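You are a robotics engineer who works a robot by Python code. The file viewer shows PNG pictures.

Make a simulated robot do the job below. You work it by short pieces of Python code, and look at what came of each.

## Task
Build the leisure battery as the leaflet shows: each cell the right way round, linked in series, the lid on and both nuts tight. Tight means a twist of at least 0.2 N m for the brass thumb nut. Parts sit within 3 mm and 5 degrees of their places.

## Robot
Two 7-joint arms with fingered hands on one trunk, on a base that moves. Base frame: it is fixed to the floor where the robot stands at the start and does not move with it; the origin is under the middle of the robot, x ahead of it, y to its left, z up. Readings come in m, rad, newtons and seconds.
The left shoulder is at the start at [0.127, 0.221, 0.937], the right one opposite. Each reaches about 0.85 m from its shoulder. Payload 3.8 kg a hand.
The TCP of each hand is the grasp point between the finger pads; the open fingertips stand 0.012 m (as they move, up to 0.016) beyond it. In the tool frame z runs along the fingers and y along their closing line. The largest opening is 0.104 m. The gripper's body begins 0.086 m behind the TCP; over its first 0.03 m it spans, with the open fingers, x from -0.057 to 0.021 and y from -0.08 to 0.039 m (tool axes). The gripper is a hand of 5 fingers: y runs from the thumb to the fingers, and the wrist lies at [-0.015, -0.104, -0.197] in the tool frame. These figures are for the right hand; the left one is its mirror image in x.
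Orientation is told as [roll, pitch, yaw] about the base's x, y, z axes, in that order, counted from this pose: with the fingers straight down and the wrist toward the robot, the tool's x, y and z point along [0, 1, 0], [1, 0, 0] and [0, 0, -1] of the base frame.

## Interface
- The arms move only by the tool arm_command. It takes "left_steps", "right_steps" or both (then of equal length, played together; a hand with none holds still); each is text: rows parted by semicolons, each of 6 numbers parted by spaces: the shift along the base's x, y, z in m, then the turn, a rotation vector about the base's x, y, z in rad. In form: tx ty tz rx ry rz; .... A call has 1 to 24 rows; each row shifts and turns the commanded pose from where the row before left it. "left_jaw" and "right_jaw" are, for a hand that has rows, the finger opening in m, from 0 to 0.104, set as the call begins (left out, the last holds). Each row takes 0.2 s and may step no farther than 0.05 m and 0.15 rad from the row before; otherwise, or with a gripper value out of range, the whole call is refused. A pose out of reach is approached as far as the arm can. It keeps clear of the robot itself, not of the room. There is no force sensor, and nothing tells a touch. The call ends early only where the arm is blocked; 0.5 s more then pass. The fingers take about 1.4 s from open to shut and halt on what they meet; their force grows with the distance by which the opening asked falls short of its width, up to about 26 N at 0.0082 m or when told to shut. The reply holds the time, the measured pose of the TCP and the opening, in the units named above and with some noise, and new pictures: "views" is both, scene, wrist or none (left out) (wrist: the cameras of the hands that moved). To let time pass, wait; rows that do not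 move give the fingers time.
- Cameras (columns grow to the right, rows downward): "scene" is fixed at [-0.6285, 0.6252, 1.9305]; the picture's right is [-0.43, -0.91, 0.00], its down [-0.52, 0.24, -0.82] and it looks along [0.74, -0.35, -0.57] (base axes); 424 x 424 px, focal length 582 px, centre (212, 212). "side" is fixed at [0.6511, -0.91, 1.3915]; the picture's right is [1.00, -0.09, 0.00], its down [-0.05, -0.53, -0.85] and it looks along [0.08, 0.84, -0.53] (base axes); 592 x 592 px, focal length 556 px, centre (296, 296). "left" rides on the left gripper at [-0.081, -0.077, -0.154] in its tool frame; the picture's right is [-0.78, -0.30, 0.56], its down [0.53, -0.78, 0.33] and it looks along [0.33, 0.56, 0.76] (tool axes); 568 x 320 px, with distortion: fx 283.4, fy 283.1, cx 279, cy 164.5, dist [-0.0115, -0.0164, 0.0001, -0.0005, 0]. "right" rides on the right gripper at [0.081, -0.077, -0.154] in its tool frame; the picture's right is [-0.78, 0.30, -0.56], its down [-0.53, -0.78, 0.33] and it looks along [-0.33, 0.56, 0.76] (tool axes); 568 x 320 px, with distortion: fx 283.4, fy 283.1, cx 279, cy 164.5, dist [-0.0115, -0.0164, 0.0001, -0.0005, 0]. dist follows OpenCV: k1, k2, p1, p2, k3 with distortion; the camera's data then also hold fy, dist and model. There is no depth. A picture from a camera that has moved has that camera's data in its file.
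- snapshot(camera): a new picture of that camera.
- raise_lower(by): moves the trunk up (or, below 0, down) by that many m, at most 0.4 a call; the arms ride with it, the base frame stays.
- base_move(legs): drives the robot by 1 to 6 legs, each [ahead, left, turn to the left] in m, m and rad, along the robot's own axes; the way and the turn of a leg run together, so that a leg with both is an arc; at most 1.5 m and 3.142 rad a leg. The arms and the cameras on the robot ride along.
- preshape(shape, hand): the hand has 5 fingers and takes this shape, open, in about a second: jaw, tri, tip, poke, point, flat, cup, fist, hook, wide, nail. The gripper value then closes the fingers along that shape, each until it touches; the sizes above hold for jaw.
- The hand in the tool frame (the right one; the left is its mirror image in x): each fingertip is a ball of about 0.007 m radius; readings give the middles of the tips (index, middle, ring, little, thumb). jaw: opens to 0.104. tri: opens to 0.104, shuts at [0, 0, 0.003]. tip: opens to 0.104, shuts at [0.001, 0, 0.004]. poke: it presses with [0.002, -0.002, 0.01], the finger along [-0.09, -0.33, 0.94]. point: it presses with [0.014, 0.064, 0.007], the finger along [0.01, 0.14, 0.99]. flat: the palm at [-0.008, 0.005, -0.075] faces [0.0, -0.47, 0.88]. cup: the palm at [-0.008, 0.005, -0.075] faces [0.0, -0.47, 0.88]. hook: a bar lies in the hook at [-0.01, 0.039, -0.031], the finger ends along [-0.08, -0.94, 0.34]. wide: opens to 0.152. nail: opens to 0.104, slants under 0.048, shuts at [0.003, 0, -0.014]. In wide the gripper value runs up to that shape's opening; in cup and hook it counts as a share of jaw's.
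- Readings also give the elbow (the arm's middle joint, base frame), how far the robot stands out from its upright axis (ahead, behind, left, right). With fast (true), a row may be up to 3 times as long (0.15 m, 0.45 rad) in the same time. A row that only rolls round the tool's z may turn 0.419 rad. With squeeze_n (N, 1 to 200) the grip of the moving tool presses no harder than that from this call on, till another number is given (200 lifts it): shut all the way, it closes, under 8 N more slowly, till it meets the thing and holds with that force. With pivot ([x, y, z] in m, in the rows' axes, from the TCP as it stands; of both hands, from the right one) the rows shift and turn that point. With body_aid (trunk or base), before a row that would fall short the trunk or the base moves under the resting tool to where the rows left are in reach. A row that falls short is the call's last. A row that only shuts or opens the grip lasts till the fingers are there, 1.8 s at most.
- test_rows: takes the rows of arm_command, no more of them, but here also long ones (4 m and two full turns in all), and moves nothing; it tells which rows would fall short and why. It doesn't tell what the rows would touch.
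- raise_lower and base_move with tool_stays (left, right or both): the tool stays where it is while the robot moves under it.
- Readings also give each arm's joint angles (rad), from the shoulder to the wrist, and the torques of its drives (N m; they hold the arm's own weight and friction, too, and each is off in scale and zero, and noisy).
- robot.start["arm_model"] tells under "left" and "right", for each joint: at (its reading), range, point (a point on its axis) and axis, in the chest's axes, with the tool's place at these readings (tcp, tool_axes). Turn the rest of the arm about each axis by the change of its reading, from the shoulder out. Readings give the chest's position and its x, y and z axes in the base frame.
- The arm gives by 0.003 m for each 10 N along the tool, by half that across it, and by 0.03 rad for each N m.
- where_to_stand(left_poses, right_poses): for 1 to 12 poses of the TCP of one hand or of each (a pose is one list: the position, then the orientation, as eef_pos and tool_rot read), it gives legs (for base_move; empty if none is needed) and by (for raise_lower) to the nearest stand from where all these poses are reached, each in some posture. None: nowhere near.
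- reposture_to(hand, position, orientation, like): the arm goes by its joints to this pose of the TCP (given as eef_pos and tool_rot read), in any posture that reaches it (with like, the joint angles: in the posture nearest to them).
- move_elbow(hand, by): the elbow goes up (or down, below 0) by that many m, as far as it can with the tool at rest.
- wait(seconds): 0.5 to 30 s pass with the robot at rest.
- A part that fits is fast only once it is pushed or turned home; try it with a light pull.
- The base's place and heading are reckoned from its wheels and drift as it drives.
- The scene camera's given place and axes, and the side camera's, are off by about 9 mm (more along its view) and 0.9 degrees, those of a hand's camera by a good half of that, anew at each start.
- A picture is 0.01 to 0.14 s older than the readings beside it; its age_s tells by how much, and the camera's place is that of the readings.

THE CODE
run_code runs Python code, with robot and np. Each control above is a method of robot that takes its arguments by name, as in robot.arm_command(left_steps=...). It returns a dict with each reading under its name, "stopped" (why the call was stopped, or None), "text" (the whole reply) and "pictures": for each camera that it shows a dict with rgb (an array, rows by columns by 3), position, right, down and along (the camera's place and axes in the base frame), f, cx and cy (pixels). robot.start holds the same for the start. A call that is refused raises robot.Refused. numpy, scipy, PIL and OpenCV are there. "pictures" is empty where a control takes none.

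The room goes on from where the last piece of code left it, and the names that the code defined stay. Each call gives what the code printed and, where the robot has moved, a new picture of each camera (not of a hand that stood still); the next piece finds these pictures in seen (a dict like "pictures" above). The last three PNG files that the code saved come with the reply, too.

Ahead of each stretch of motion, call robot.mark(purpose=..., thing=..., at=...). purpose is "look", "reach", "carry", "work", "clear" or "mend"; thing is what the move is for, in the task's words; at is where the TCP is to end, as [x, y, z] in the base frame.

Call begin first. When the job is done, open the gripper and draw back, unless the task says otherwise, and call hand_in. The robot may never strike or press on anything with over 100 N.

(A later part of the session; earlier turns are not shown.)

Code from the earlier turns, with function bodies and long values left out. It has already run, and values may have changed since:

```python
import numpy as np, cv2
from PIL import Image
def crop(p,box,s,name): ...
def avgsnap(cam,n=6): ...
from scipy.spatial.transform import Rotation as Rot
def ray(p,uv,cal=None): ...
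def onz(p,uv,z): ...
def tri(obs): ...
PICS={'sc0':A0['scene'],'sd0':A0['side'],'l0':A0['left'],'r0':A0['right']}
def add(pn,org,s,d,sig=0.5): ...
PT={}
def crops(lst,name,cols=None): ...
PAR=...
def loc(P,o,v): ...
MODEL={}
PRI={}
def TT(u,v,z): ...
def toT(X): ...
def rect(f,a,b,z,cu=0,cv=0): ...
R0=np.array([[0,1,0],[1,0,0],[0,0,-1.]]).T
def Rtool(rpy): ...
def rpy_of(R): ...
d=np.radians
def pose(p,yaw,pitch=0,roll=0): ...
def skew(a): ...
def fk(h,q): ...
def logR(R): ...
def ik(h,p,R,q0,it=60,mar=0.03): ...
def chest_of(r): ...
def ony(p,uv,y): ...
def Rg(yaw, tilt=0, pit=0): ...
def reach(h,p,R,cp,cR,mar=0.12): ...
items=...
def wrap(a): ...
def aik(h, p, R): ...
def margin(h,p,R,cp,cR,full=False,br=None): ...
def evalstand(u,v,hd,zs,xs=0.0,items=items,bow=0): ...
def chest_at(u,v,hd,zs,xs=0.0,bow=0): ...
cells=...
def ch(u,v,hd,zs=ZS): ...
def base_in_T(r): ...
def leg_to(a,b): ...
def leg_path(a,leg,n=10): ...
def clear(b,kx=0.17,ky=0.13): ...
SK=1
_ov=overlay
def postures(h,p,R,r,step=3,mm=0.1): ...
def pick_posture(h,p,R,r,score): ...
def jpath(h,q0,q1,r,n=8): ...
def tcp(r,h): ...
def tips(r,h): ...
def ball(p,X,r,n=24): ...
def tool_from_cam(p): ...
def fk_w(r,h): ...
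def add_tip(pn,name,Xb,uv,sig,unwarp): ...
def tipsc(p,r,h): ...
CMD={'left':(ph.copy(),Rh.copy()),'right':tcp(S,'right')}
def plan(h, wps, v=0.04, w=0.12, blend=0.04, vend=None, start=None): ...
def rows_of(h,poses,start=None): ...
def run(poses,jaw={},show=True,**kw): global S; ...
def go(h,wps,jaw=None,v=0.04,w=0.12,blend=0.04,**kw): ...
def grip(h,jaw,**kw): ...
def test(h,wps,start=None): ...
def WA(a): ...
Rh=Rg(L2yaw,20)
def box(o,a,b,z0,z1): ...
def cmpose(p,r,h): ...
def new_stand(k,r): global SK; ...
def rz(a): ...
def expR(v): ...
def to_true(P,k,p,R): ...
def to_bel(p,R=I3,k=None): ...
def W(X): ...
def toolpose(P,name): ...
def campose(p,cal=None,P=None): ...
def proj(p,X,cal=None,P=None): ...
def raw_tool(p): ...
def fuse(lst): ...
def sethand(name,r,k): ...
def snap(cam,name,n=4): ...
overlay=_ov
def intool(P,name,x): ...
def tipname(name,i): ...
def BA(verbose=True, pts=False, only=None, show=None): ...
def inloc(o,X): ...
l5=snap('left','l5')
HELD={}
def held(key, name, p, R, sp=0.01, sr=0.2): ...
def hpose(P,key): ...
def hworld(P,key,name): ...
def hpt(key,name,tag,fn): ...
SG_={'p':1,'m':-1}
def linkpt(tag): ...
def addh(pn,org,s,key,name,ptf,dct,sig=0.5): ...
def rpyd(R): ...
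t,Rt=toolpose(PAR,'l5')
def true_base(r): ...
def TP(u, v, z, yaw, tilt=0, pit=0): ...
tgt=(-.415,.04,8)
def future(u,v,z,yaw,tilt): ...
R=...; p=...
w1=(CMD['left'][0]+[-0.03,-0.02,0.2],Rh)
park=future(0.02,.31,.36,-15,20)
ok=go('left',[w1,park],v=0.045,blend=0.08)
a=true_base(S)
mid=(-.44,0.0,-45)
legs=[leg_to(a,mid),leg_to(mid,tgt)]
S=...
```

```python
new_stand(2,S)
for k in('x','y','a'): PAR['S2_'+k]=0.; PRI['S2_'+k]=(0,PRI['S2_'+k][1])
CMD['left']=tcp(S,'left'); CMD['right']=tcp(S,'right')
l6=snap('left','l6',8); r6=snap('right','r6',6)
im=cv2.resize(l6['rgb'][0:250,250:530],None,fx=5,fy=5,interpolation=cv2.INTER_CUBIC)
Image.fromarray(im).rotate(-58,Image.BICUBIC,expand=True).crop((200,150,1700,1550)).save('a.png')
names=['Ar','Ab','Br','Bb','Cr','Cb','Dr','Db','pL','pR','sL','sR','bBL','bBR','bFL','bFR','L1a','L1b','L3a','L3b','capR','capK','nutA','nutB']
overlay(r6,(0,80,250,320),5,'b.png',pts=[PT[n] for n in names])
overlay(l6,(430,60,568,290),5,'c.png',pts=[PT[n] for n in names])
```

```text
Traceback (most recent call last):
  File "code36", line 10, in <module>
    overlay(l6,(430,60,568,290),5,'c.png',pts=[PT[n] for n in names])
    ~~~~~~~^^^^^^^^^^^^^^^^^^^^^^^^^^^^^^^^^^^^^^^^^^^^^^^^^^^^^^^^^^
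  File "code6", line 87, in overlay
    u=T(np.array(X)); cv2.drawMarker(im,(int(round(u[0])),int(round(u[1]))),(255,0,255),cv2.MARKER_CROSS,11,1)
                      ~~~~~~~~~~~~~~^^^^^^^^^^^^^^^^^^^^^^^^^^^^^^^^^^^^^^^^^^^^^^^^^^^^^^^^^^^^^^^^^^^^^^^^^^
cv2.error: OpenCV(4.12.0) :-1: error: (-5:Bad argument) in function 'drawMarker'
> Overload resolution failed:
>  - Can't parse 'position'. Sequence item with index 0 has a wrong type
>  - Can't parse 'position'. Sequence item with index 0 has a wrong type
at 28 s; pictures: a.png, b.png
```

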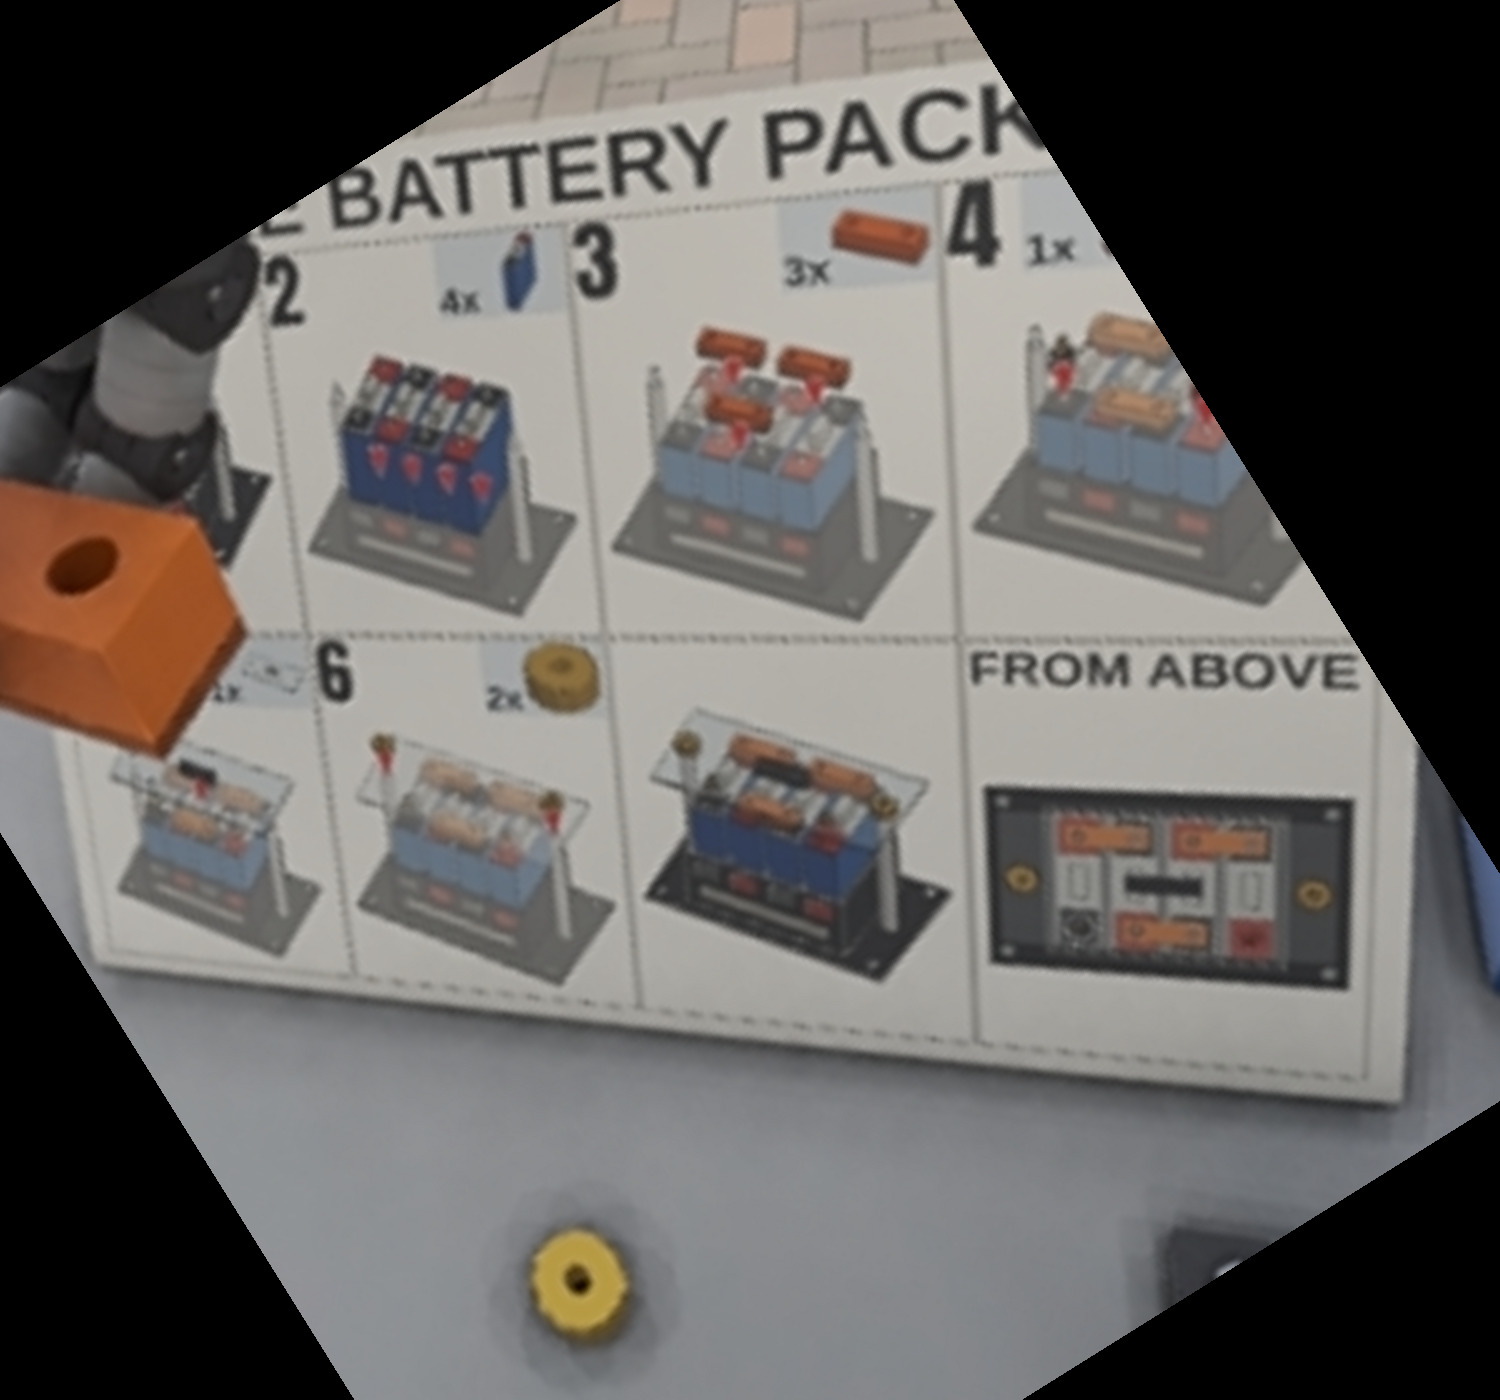

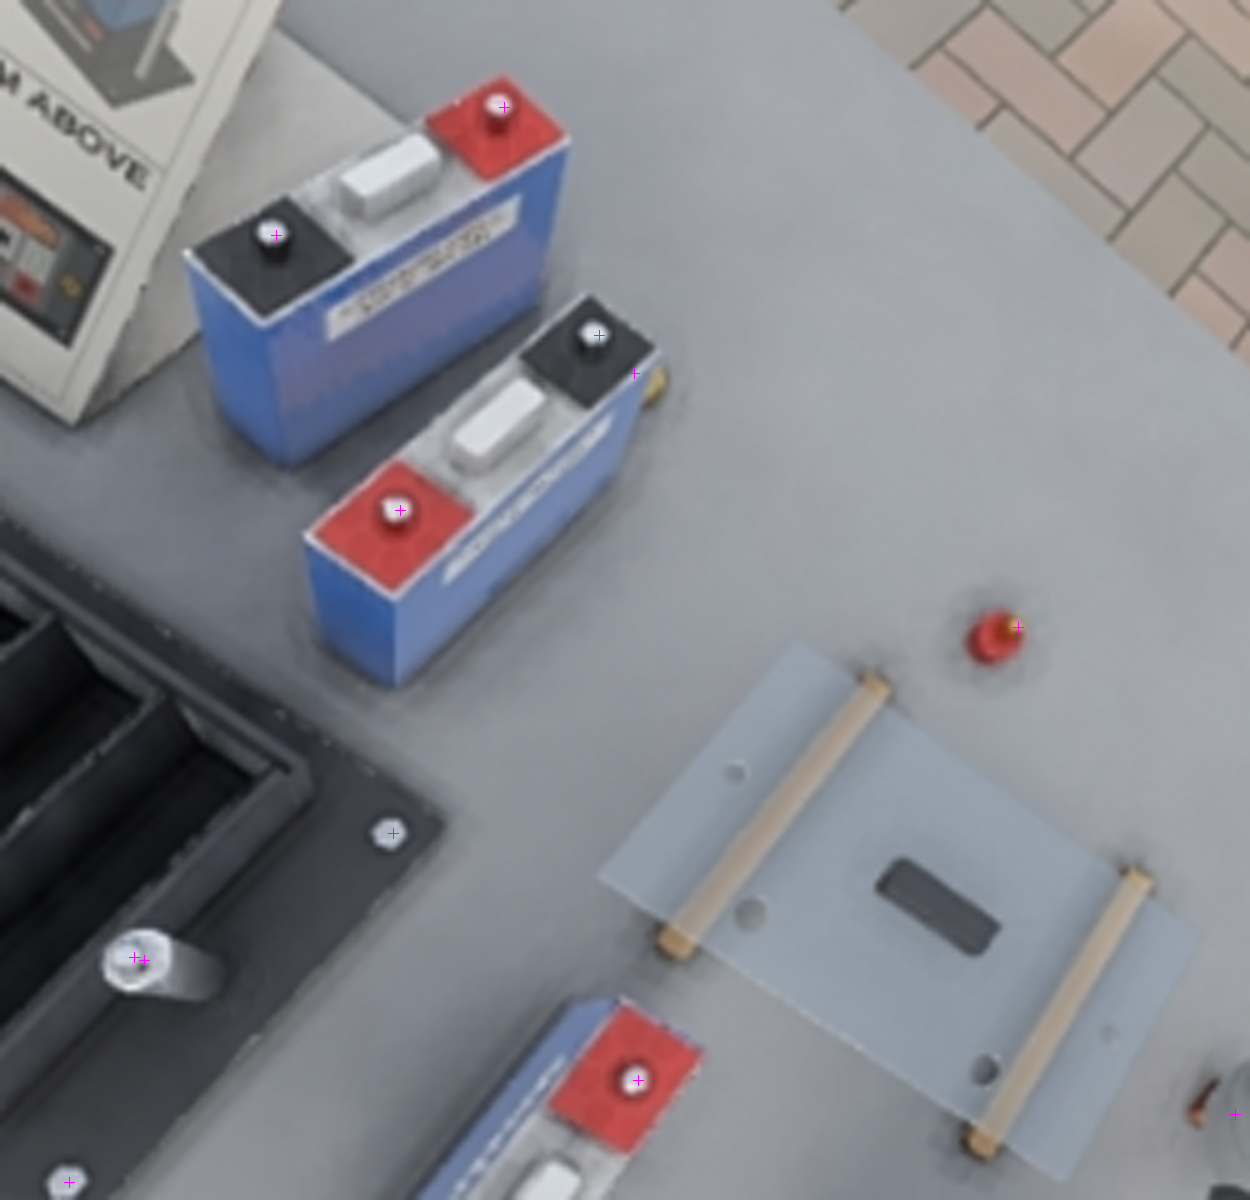

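```python
def overlay(p,box,s,name,lines=(),pts=(),gain=1.0,ret=False):
    R,t=campose(p)
    def vis(X):
        q=(np.array(X)-t)@R; return q[2]>0.02 and np.hypot(q[0],q[1])/q[2]<1.5
    return _ov(p,box,s,name,[l for l in lines if all(vis(x) for x in (l[0] if isinstance(l,tuple) else l))],[x for x in pts if vis(x)],gain,ret)
add('r6',(0,80),5,dict(Ar=(499,105),Ab=(272,234),Bb=(594,334),Br=(396,509),bBR=(388,833),bFR=(66,1183),sR=(138,960),Cr=(635,1080),capR=(1013,626),Atmp=(185,252),Atmm=(262,322),Atpm=(570,140),Btpm=(304,536),Btpp=(396,598),Btmp=(662,350)))
PAR.update(K_x=.89,K_y=-.2,K_a=d(22),ku=.065,kv=.129,kz=.017,kp=.112,ktu=.045,ktv=.066)
for n,su,sv in(('kBL',1,1),('kBR',1,-1),('kFL',-1,1),('kFR',-1,-1)): MODEL[n]=lambda P,su=su,sv=sv: loc(P,'K',[su*P['ku'],sv*P['kv'],P['kz']])
for n,sv in(('L',1),('R',-1)):
    MODEL['kp'+n]=lambda P,sv=sv: loc(P,'K',[0,sv*P['kp'],P['kz']]); MODEL['kt'+n]=lambda P,sv=sv: loc(P,'K',[-P['ktu'],sv*P['ktv'],P['kz']])
add('r6',(0,80),5,dict(kBL=(803,642),kFL=(597,877),kBR=(1203,932),kFR=(1062,1182),kpL=(735,773),kpR=(1109,1032),ktL=(750,913),ktR=(986,1070)),0.7)
add('sd0',(290,260),4,dict(kBL=(402,214),kBR=(785,552),kFR=(510,660),kpL=(303,270),kpR=(623,574),ktR=(452,540)),0.7)
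add('l1',(320,0),4,dict(kBL=(410,489),kFL=(595,577),kFR=(868,241),kBR=(660,177),kpL=(515,507),kpR=(741,228),ktL=(628,481),ktR=(766,311)),0.7)
add('l2',(310,200),7,dict(kBR=(127,457),kFR=(461,469),kpR=(288,509),ktR=(408,648)),0.7)
BA(); zt=PAR['zt']
overlay(l6,(430,60,568,290),5,'c.png',pts=[PT[n] for n in names])
```

```text
scene [ 0.0015  0.     -0.0001  0.0016 -0.0029 -0.0048] [0.0042 0.0039 0.0048 0.0021 0.0024 0.0025]
side [-0.0002  0.0001 -0.0045 -0.0062 -0.0063 -0.0079] [0.0027 0.0018 0.0028 0.0014 0.0022 0.0015]
left [-0.0012 -0.0047 -0.0021 -0.0036  0.0006  0.0056] [0.0004 0.0005 0.0012 0.0018 0.0017 0.0021]
right [-0.0037  0.0013 -0.0019  0.0014 -0.0013  0.0034] [0.0018 0.0015 0.0015 0.0022 0.0019 0.0024]
zt 0.7811(0.0014); cl 0.0642(0.0002); cw 0.0173(0.0002); ch 0.1624(0.0007); sh 0.1836(0.0007); ss 0.0451(0.0002); tl 0.0160(0.0003); tw 0.0051(0.0003); th 0.1846(0.0008); A_x 0.8194(0.0011); A_y 0.1488(0.0011); A_a 15.78deg(0.33); B_x 0.8078(0.0011); B_y 0.0486(0.0011); B_a 201.68deg(0.29); C_x 0.6976(0.0012); C_y -0.1874(0.0013); C_a 21.73deg(0.29); D_x 0.7685(0.0015); D_y -0.3718(0.0016); D_a 105.38deg(0.26); T_x 0.6109(0.0010); T_y 0.0420(0.0010); T_a 21.67deg(0.15); bu 0.0750(0.0003); bv 0.1251(0.0004); bz 0.0089(0.0009); pv 0.1121(0.0004); pz 0.2184(0.0009); sz 0.1969(0.0009); S1_x -0.0031(0.0015); S1_y 0.0000(0.0028); S1_a -0.63deg(0.18); S1_z 0.0001(0.0009); ll 0.0325(0.0003); lw 0.0106(0.0001); lh 0.0210(0.0003); ls 0.0219(0.0002); L1_x 0.4383(0.0014); L1_y 0.2530(0.0016); L1_a 95.45deg(1.78); L2_x 1.1042(0.0017); L2_y 0.0420(0.0017); L2_a 55.42deg(0.33); L3_x 0.9645(0.0018); L3_y -0.3990(0.0019); L3_a 96.06deg(1.07); hL2@0 -0.0001(0.0012); hL2@1 -0.0009(0.0008); hL2@2 0.0013(0.0013); hL2@3 0.0087(0.0128); hL2@4 0.0193(0.0122); hL2@5 0.0126(0.0104); S2_x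 -0.0006(0.0015); S2_y 0.0003(0.0023); S2_a 0.09deg(0.16); S2_z -0.0001(0.0009); K_x 0.8904(0.0015); K_y -0.2021(0.0015); K_a 21.75deg(0.21); ku 0.0658(0.0005); kv 0.1291(0.0006); kz 0.0171(0.0008); kp 0.1119(0.0007); ktu 0.0449(0.0007); ktv 0.0665(0.0007)
rms 0.5299407613250438
at 28 s; pictures: c.png
```

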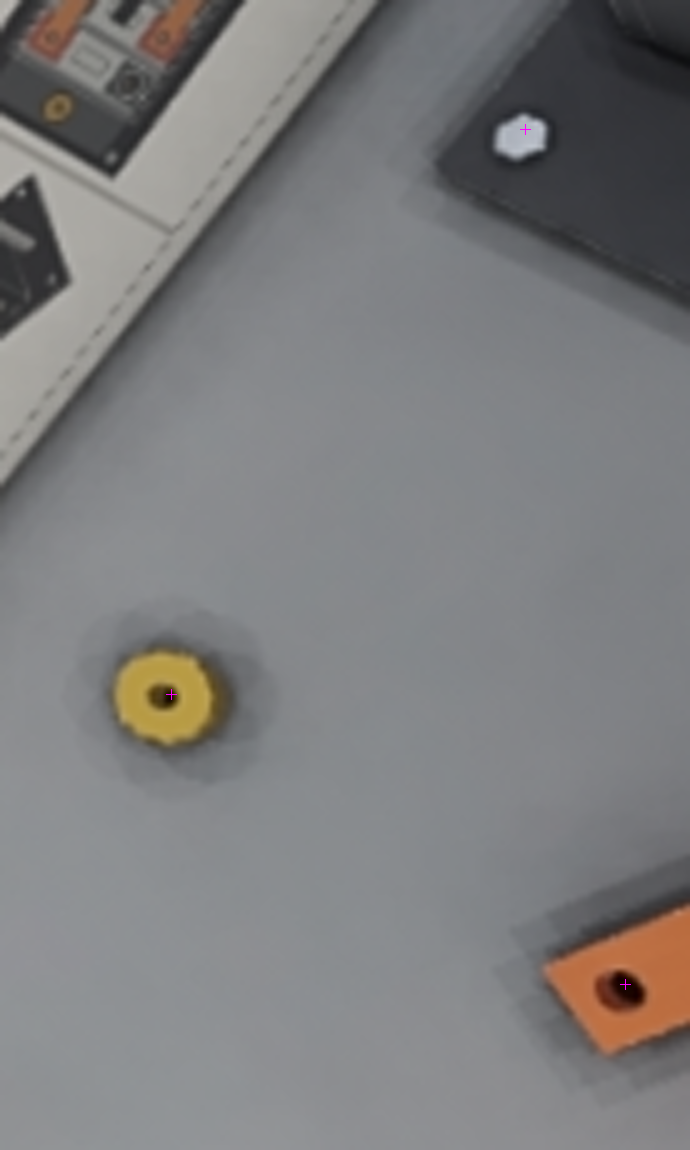

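```python
add('l6',(430,60),5,dict(bBL=(520,137),nutA=(163,696),L1a=(620,990)),0.5)
BA(verbose=False); zt=PAR['zt']
cp,cR=chest_of(S)
def mg(h,u,v,z,yaw,tilt=0,pit=0,full=False): return margin(h,*TP(u,v,z,yaw,tilt,pit),*chest_of(S),full=full,br=-1)
for t in(0,-10,-20,-30):
    print(t,' '.join('%s:%.2f'%(n,mg('right',*p,y,t)) for n,p,y in cells))
for o in'ABCD': print(o,toT(loc(PAR,o,[0,0,0])),np.degrees(PAR[o+'_a']-PAR['T_a']))
test('right',[TP(-.004,-.245,.24,90,-15),TP(-.004,-.245,.18,90,-15),TP(-.004,-.245,.41,90,-15),TP(0,-.022,.41,90,-15),TP(0,-.022,.185,90,-15)]);
```

```text
0 C:0.60 Cup:0.44 D:0.42 Dup:0.52 s1:0.55 s1up:0.57 s4:0.45 s4up:0.58 A:0.24 Aup:0.40 B:0.67
-10 C:0.47 Cup:0.52 D:0.34 Dup:0.39 s1:0.42 s1up:0.44 s4:0.32 s4up:0.45 A:0.57 Aup:0.72 B:0.95
-20 C:0.36 Cup:0.47 D:0.27 Dup:0.27 s1:0.30 s1up:0.31 s4:0.19 s4up:0.32 A:0.89 Aup:0.94 B:0.98
-30 C:0.26 Cup:0.35 D:0.22 Dup:0.14 s1:0.21 s1up:0.20 s4:0.09 s4up:0.19 A:1.06 Aup:0.96 B:0.83
A [0.2334 0.0222 0.    ] -5.898595295102769
B [ 0.1855 -0.0667  0.    ] 180.0003792081267
C [-0.0042 -0.2453  0.    ] 0.011252378535160232
D [-0.0064 -0.4428  0.    ] 83.69877800271888
every row is in reach
right fingertips at the last pose, as now bent (base frame): [[0.591, 0.076, 0.962], [0.606, 0.084, 0.966], [0.62, 0.089, 0.974], [0.63, 0.091, 0.996], [0.639, -0.03, 0.965]]
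at 28 s; pictures: scene, side
```

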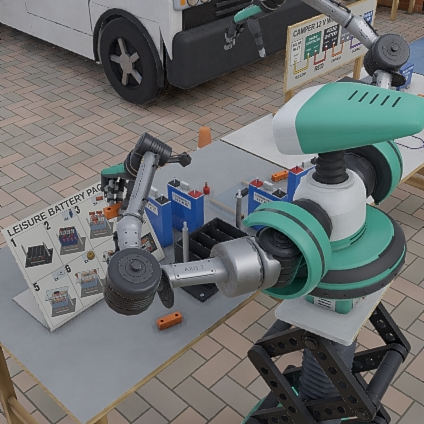

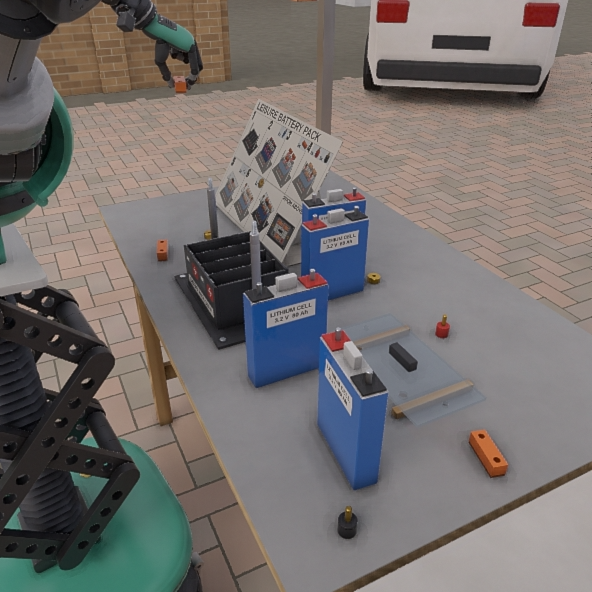

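```python
def grasp_pose(o,h,yaw_rel,tilt,ztip,pit=0,tipz=0.0035,dx=0,dy=0):
    # tool pose (true frame) with the pinch's middle on the object's axis at height ztip
    R=rz(PAR[o+'_a'])@Rg(yaw_rel,tilt,pit)
    return loc(PAR,o,[dx,dy,ztip])-R@np.array([0,0,tipz]),R
def up(pR,z): return (pR[0]+[0,0,z],pR[1])
G=to_bel(*grasp_pose('C','right',90,-10,0.1755))
robot.mark(purpose='reach',thing='cell',at=G[0].tolist())
S=robot.preshape(shape='tri',hand='right')
go('right',[up(G,0.12),up(G,0.03)],jaw=0.036,v=0.045,blend=0.06)
print(S['right_fingertips'])
r7=snap('right','r7'); sd7=snap('side','sd7',6)
def tipballs(p,name,idx=(0,1,4)): return [ball(p,intool(PAR,name,PICS[name]['tips'][i]),.007) for i in idx]
def cellbox(o): return box(o,PAR['cl'],PAR['cw'],0,PAR['ch'])+box(o,PAR['tl'],PAR['tw'],PAR['ch'],PAR['th'])
overlay(r7,(130,120,370,320),6,'a.png',lines=tipballs(r7,'r7')+cellbox('C'),pts=[PT[n] for n in names])
overlay(sd7,(220,180,360,320),8,'b.png',lines=tipballs(sd7,'r7'),pts=[PT[n] for n in('Cr','Cb')])
```

```text
right t 32.5 err mm [ 0.2 -0.2  1.8] rot [-0.002  0.001  0.001] w 0.0355 q [-0.202, 1.089, 0.515, 2.058, 1.761, -1.527, -1.157] elb [0.4737, -0.4812, 1.0799] tq [5.98, 7.09, 8.89, 1.31, 0.94, 0.51, 0.02]
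[[0.0087, 0.0245, 0.0045], [-0.0074, 0.0247, 0.0043], [-0.0255, -0.0074, -0.055], [-0.0365, -0.008, -0.0615], [0.0001, -0.0257, 0.0035]]
at 32 s; pictures: scene, right, side, a.png, b.png
```

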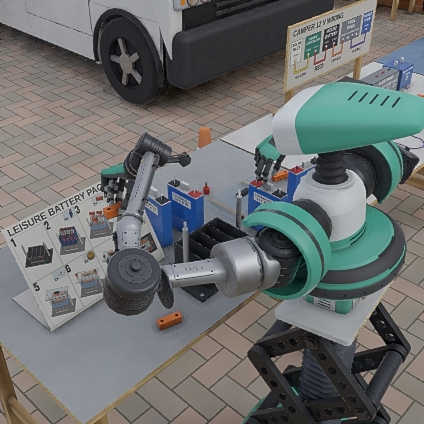

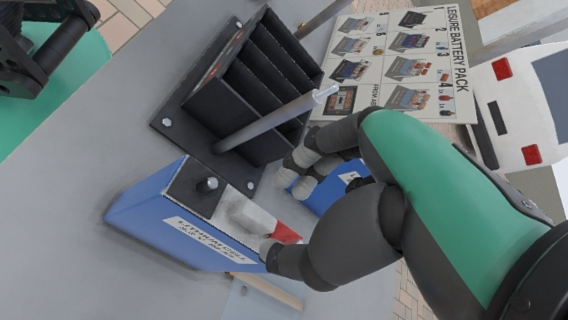

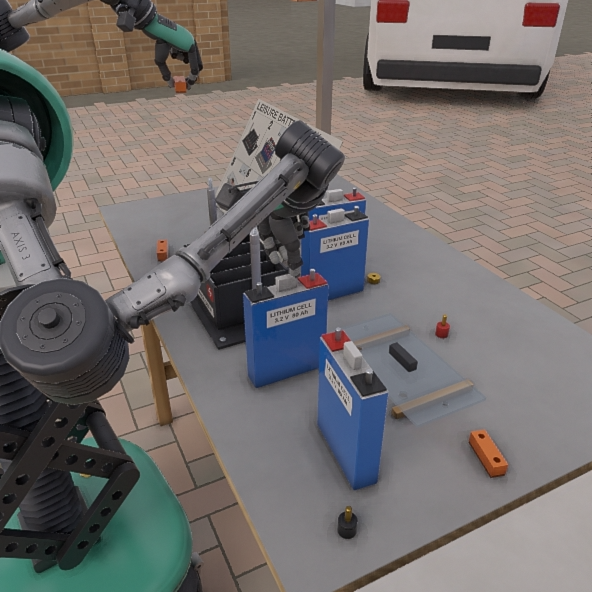

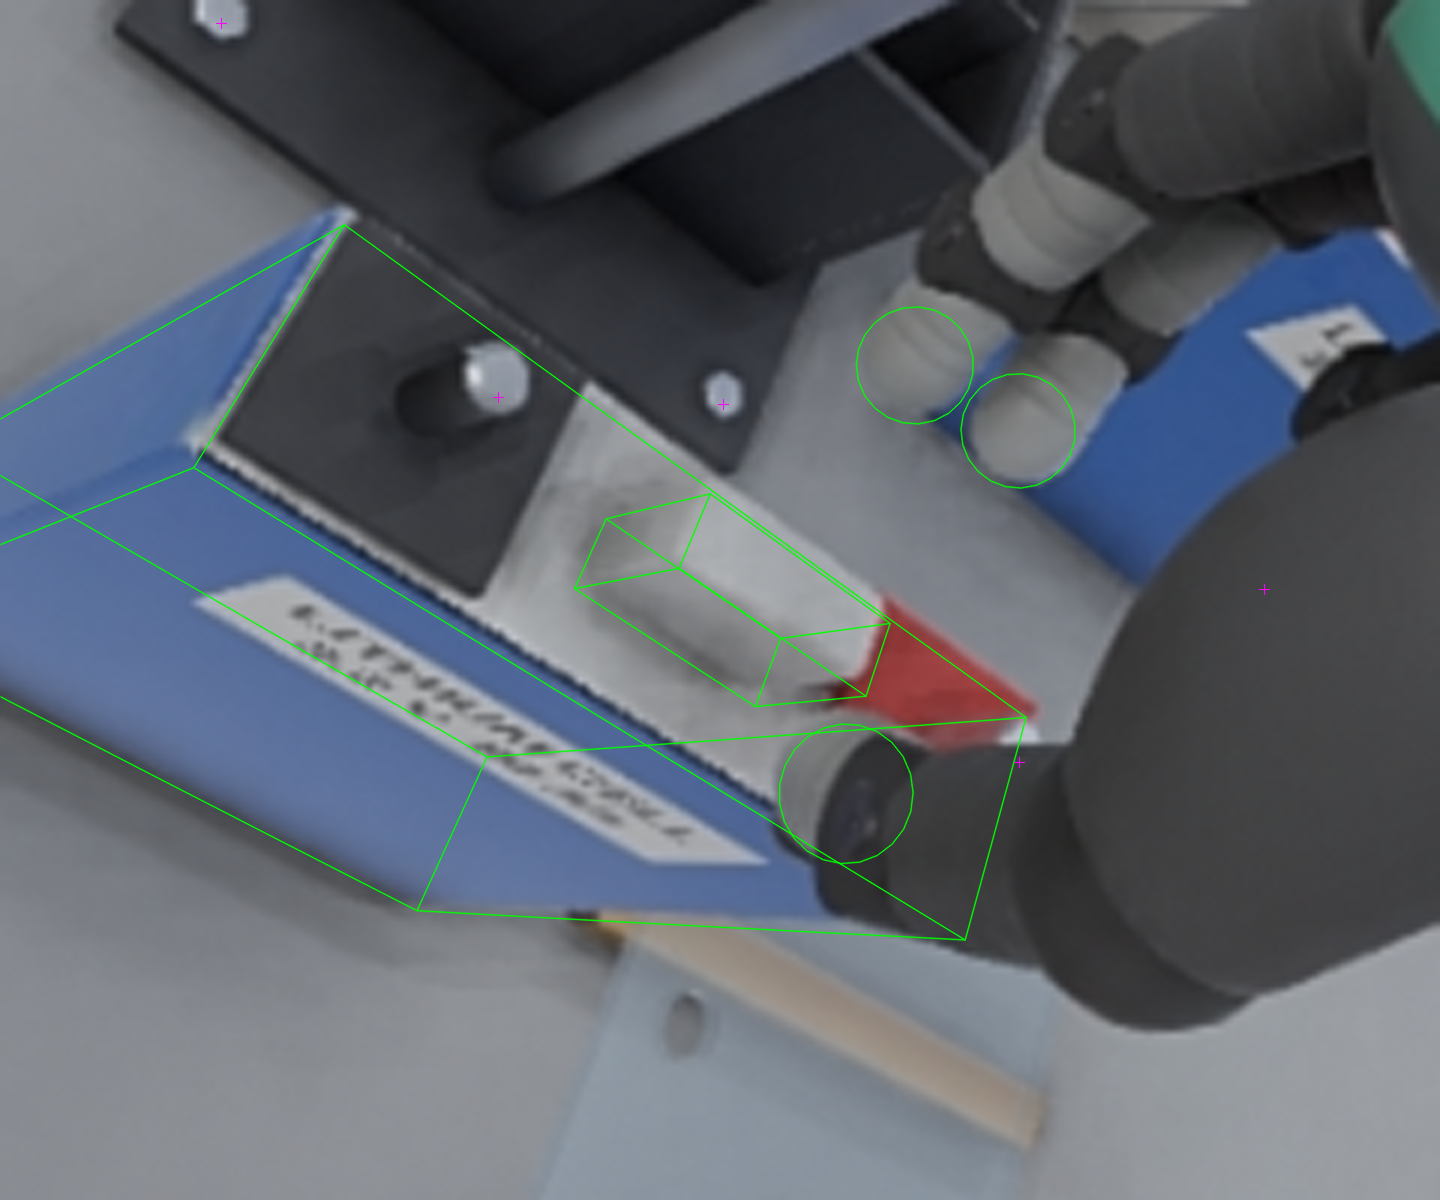

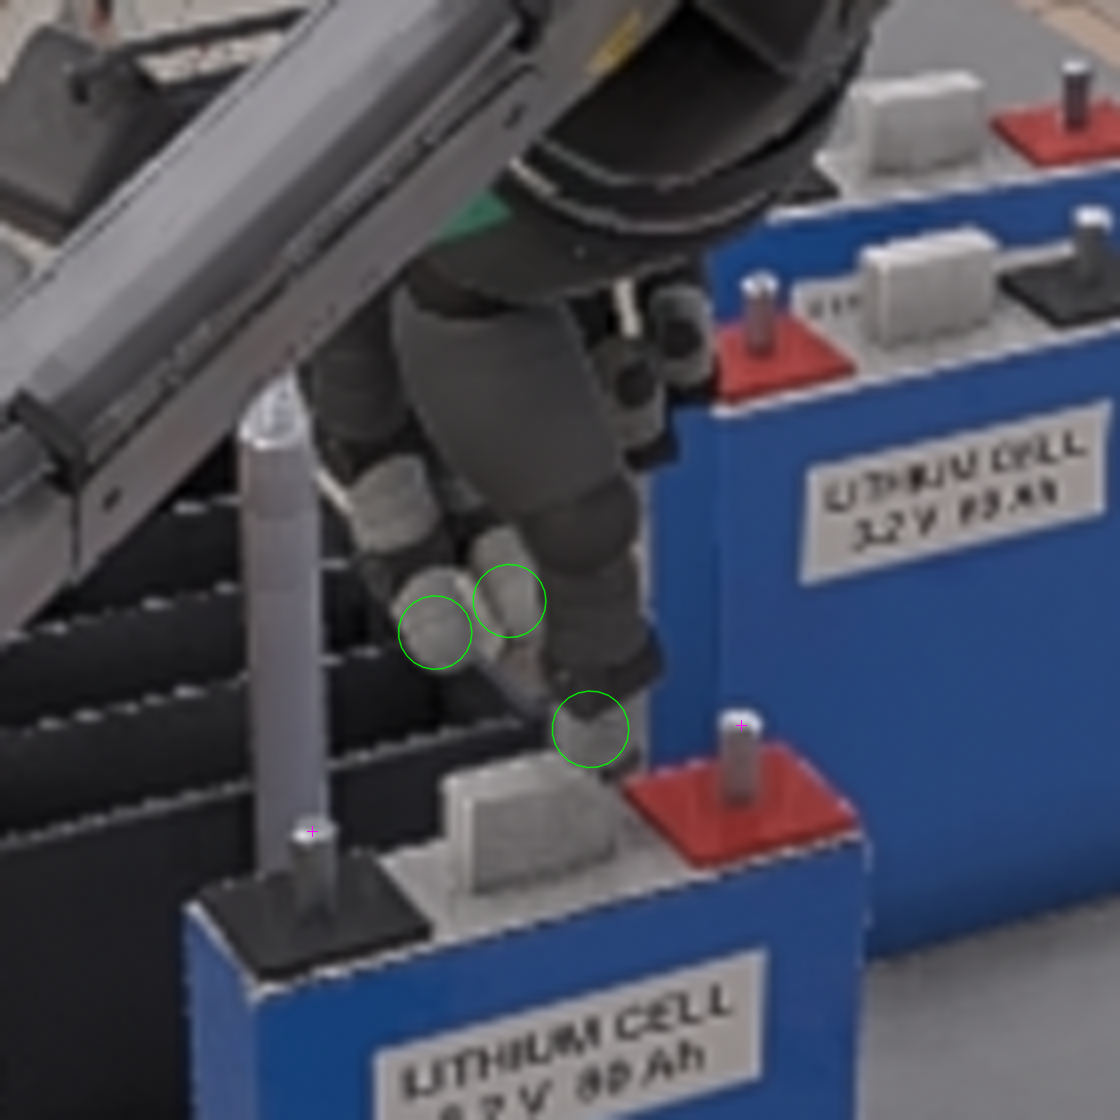

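```python
crop(r7,(90,0,350,280),5,'a.png')
```

```text
at 32 s; pictures: a.png
```

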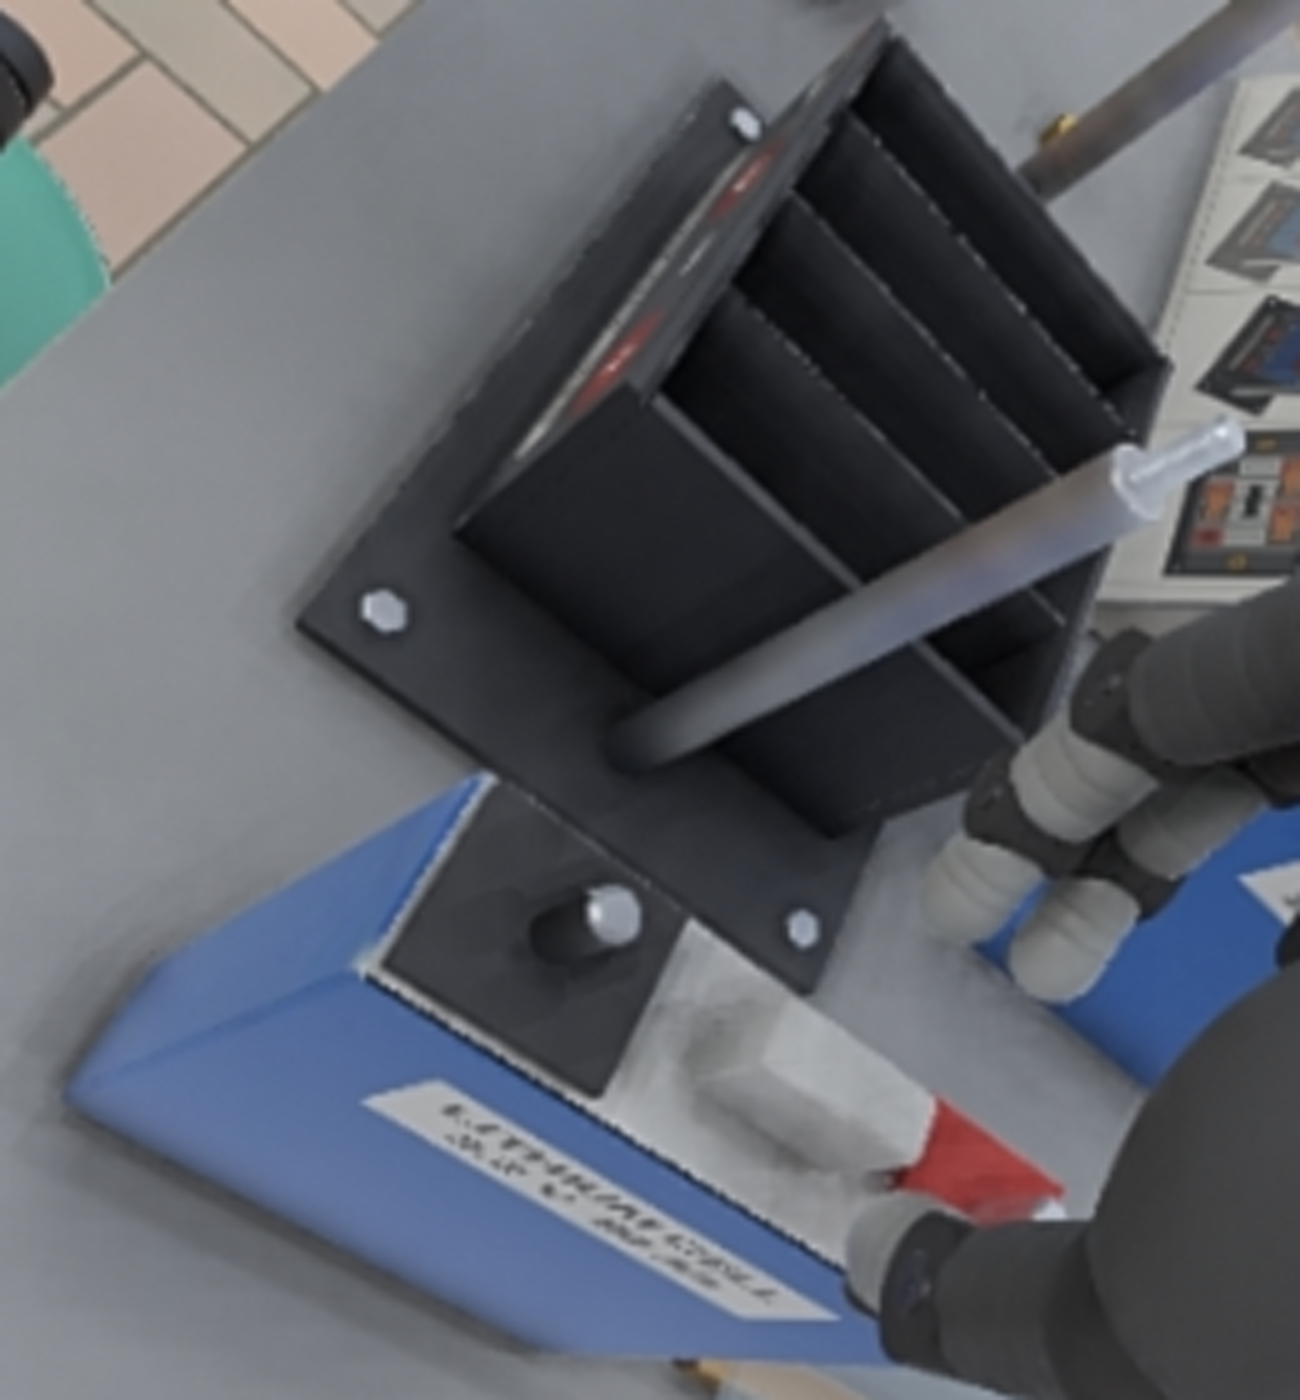

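```python
PAR.update(lx=.04,lz0=.12,lz1=.146,px0=.029,px1=.063,py=.016,pdz=.164)
def cellpt(tag):
    if tag in('r','b'): return lambda P:[P['ss']*(1 if tag=='r' else -1),0,P['sh']]
    sx,sy=SG_[tag[1]],SG_[tag[2]]
    if tag[0]=='t': return lambda P:[sx*P['cl'],sy*P['cw'],P['ch']]
    if tag[0]=='o': return lambda P:[sx*P['cl'],sy*P['cw'],0]
    if tag[0]=='g': return lambda P:[sx*P['tl'],sy*P['tw'],P['th']]
    if tag[0]=='L': return lambda P:[sx*P['lx'],sy*(P['cw']+.0002),P['lz1']]
    if tag[0]=='l': return lambda P:[sx*P['lx'],sy*(P['cw']+.0002),P['lz0']]
    if tag[0]=='P': return lambda P:[sx*P['px1'],sy*P['py'],P['pdz']]
    if tag[0]=='q': return lambda P:[sx*P['px0'],sy*P['py'],P['pdz']]
for o in'ABCD':
    for t in'LlPq':
        for a in'pm':
            for b in'pm': MODEL[o+t+a+b]=lambda P,o=o,f=cellpt(t+a+b): loc(P,o,f(P))
add('r7',(90,0),5,dict(bFR=(384,611),bBR=(802,929),bFL=(745,124),pR=(1230,435),sR=(1137,482),Cb=(614,914),Ctmp=(489,771),Ctmm=(358,968),Comm=(65,1097),Comp=(152,965),Clmm=(361,1103),CLmm=(439,1079),CLpm=(842,1319),Clpm=(749,1317),Cqmm=(605,1095),Cqmp=(689,919),CPpp=(1064,1190),Cqpp=(938,1098)),0.5)
add('r7',(130,120),6,{tipname('r7',0):(914,364),tipname('r7',1):(1019,431),tipname('r7',4):(848,792)},0.8)
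add('sd7',(220,180),8,{tipname('r7',0):(436,635),tipname('r7',4):(592,729)},0.7)
add('sd0',(235,260),9,dict(CLmm=(287,465),Clmm=(289,614),CLpm=(728,346),Clpm=(721,492),Cqpp=(568,160),CPpp=(745,116),Dqpp=(877,817),DPpp=(780,678),DPpm=(975,632),Dqmp=(1038,1047)),0.5)
BA(); zt=PAR['zt']
print(inloc('C',[intool(PAR,'r7',x) for x in PICS['r7']['tips']]))
```

```text
scene [ 0.001  -0.0004  0.0002  0.0013 -0.0026 -0.0041] [0.0039 0.0038 0.0039 0.0021 0.0022 0.0023]
side [-0.0009  0.0001 -0.0041 -0.0062 -0.0058 -0.0072] [0.0018 0.0014 0.0017 0.0012 0.0017 0.0012]
left [-0.0012 -0.0046 -0.0021 -0.0034  0.001   0.0063] [0.0004 0.0005 0.0009 0.0017 0.0014 0.0016]
right [-0.004   0.0016 -0.0017  0.001  -0.0018  0.0051] [0.0004 0.0005 0.0009 0.0017 0.0014 0.0015]
zt 0.7810(0.0011); cl 0.0643(0.0002); cw 0.0173(0.0001); ch 0.1625(0.0006); sh 0.1836(0.0006); ss 0.0451(0.0002); tl 0.0160(0.0003); tw 0.0051(0.0003); th 0.1846(0.0007); A_x 0.8195(0.0010); A_y 0.1487(0.0009); A_a 15.73deg(0.31); B_x 0.8078(0.0009); B_y 0.0485(0.0008); B_a 201.63deg(0.27); C_x 0.6974(0.0008); C_y -0.1874(0.0006); C_a 21.57deg(0.18); D_x 0.7680(0.0010); D_y -0.3718(0.0008); D_a 105.37deg(0.22); T_x 0.6107(0.0008); T_y 0.0420(0.0007); T_a 21.63deg(0.11); bu 0.0750(0.0002); bv 0.1250(0.0003); bz 0.0090(0.0007); pv 0.1121(0.0003); pz 0.2186(0.0008); sz 0.1969(0.0008); S1_x -0.0028(0.0011); S1_y 0.0002(0.0024); S1_a -0.62deg(0.17); S1_z 0.0002(0.0008); ll 0.0325(0.0003); lw 0.0106(0.0001); lh 0.0210(0.0003); ls 0.0219(0.0002); L1_x 0.4384(0.0011); L1_y 0.2528(0.0011); L1_a 95.74deg(1.54); L2_x 1.1039(0.0014); L2_y 0.0416(0.0012); L2_a 55.37deg(0.31); L3_x 0.9639(0.0012); L3_y -0.3991(0.0011); L3_a 96.02deg(1.06); hL2@0 -0.0001(0.0012); hL2@1 -0.0009(0.0008); hL2@2 0.0013(0.0012); hL2@3 0.0090(0.0128); hL2@4 0.0192(0.0121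); hL2@5 0.0121(0.0104); S2_x -0.0018(0.0009); S2_y 0.0019(0.0013); S2_a 0.06deg(0.11); S2_z 0.0000(0.0007); K_x 0.8901(0.0011); K_y -0.2021(0.0010); K_a 21.70deg(0.19); ku 0.0658(0.0005); kv 0.1290(0.0005); kz 0.0171(0.0008); kp 0.1119(0.0007); ktu 0.0449(0.0007); ktv 0.0665(0.0007); lx 0.0418(0.0002); lz0 0.1135(0.0008); lz1 0.1431(0.0007); px0 0.0277(0.0003); px1 0.0623(0.0005); py 0.0154(0.0002); pdz 0.1668(0.0007)
res sd0 nutA [1.1598 0.1091]
res r7 Ctmm [0.4661 1.0067]
res r7 Comp [ 1.2725 -0.2895]
res r7 Clpm [-1.1151  0.0758]
rms 0.5774476285676784
[[-0.0075  0.023   0.2045]
 [ 0.0083  0.0232  0.2075]
 [ 0.0159 -0.0088  0.2691]
 [ 0.0256 -0.0094  0.2774]
 [ 0.0008 -0.0272  0.2071]]
at 32 s; pictures: none, as the robot has not moved
```

```python
def shift(h,dv,o='T'):
    return (CMD[h][0]+rz(PAR[o+'_a']+PAR[f'S{SK}_a'])@np.array(dv,float),CMD[h][1])
G=shift('right',[-0.0005,0.002,-0.030],'C')
go('right',[G],v=0.012)
grip('right',0.0,squeeze_n=200)
print(S['right_fingertips']); tq0=np.array(S['right_joint torques'])
robot.mark(purpose='carry',thing='cell',at=up(G,0.04)[0].tolist())
go('right',[up(G,0.04)],v=0.012)
print(S['right_fingertips'])
def force_est(h,tq,tq0):
    cp,cR=chest_of(S); p,R,ps,axs=fk(h,np.array(S[h+'_joint angles'])); J=np.cross(axs,p-ps)@cR.T
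    dt=np.array(tq)-tq0; return (J[:,2]@dt)/(J[:,2]@J[:,2]),np.linalg.lstsq(J,dt,rcond=None)[0]
print(force_est('right',S['right_joint torques'],tq0))
```

```text
right t 33.7 err mm [-1.3  0.1  0.5] rot [-0.002  0.001  0.001] w 0.0355 q [-0.236, 1.047, 0.475, 2.056, 1.705, -1.485, -1.199] elb [0.4627, -0.4835, 1.0677] tq [5.41, 7.18, 8.86, 1.94, 0.91, 0.57, -0.01]
right t 36.5 err mm [-1.1  0.4  0.3] rot [-0.003  0.003  0.001] w 0.0065 q [-0.236, 1.047, 0.473, 2.058, 1.705, -1.485, -1.199] elb [0.4627, -0.4835, 1.0677] tq [6.66, 7.35, 9.91, 2.36, 1.6, 0.87, 0.03]
[[0.003, 0.0087, 0.0042], [-0.0107, 0.0088, 0.0029], [-0.0252, -0.0054, -0.0654], [-0.0372, -0.007, -0.0689], [-0.0006, -0.0115, 0.0013]]
right t 38.8 err mm [-0.2  0.8 -0.5] rot [-0.002  0.003  0.001] w 0.0063 q [-0.183, 1.093, 0.52, 2.07, 1.77, -1.543, -1.129] elb [0.475, -0.4822, 1.0778] tq [11.44, 9.18, 14.85, 2.59, 2.66, 1.67, -0.01]
[[0.003, 0.0087, 0.0042], [-0.0109, 0.0087, 0.0043], [-0.0247, -0.0042, -0.0644], [-0.0369, -0.0066, -0.0712], [-0.002, -0.0118, 0.0018]]
(np.float64(14.618610831062192), array([ 1.5217, -2.429 , 14.3432]))
at 39 s; pictures: scene, right, side
```

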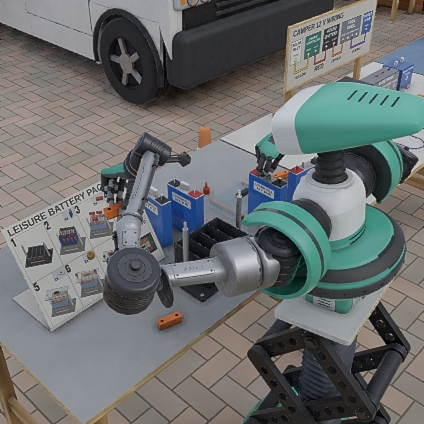

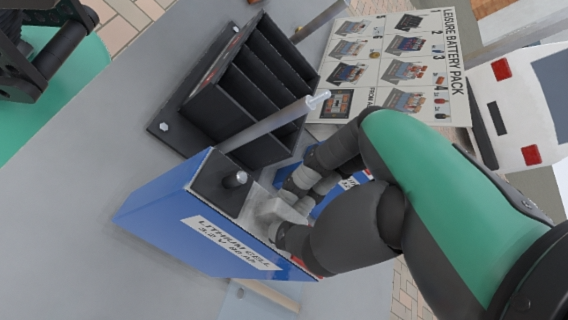

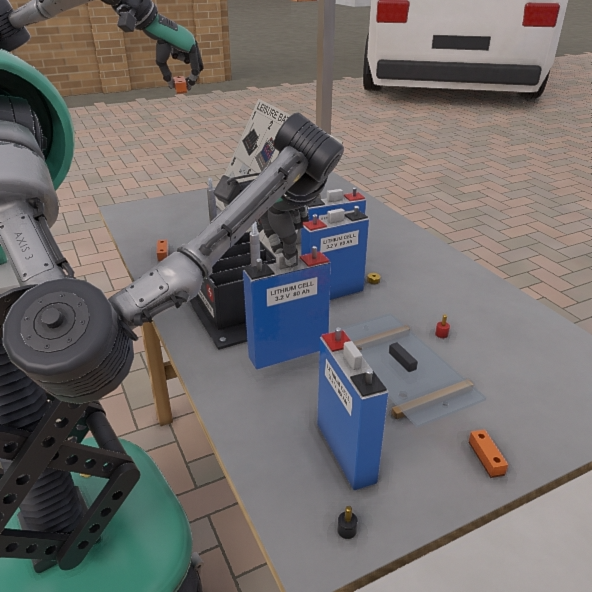

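```python
r8=snap('right','r8'); sd8=snap('side','sd8',6)
crop(r8,(100,130,340,300),6,'a.png')
crop(sd8,(235,235,345,375),8,'b.png')
```

```text
at 39 s; pictures: a.png, b.png
```

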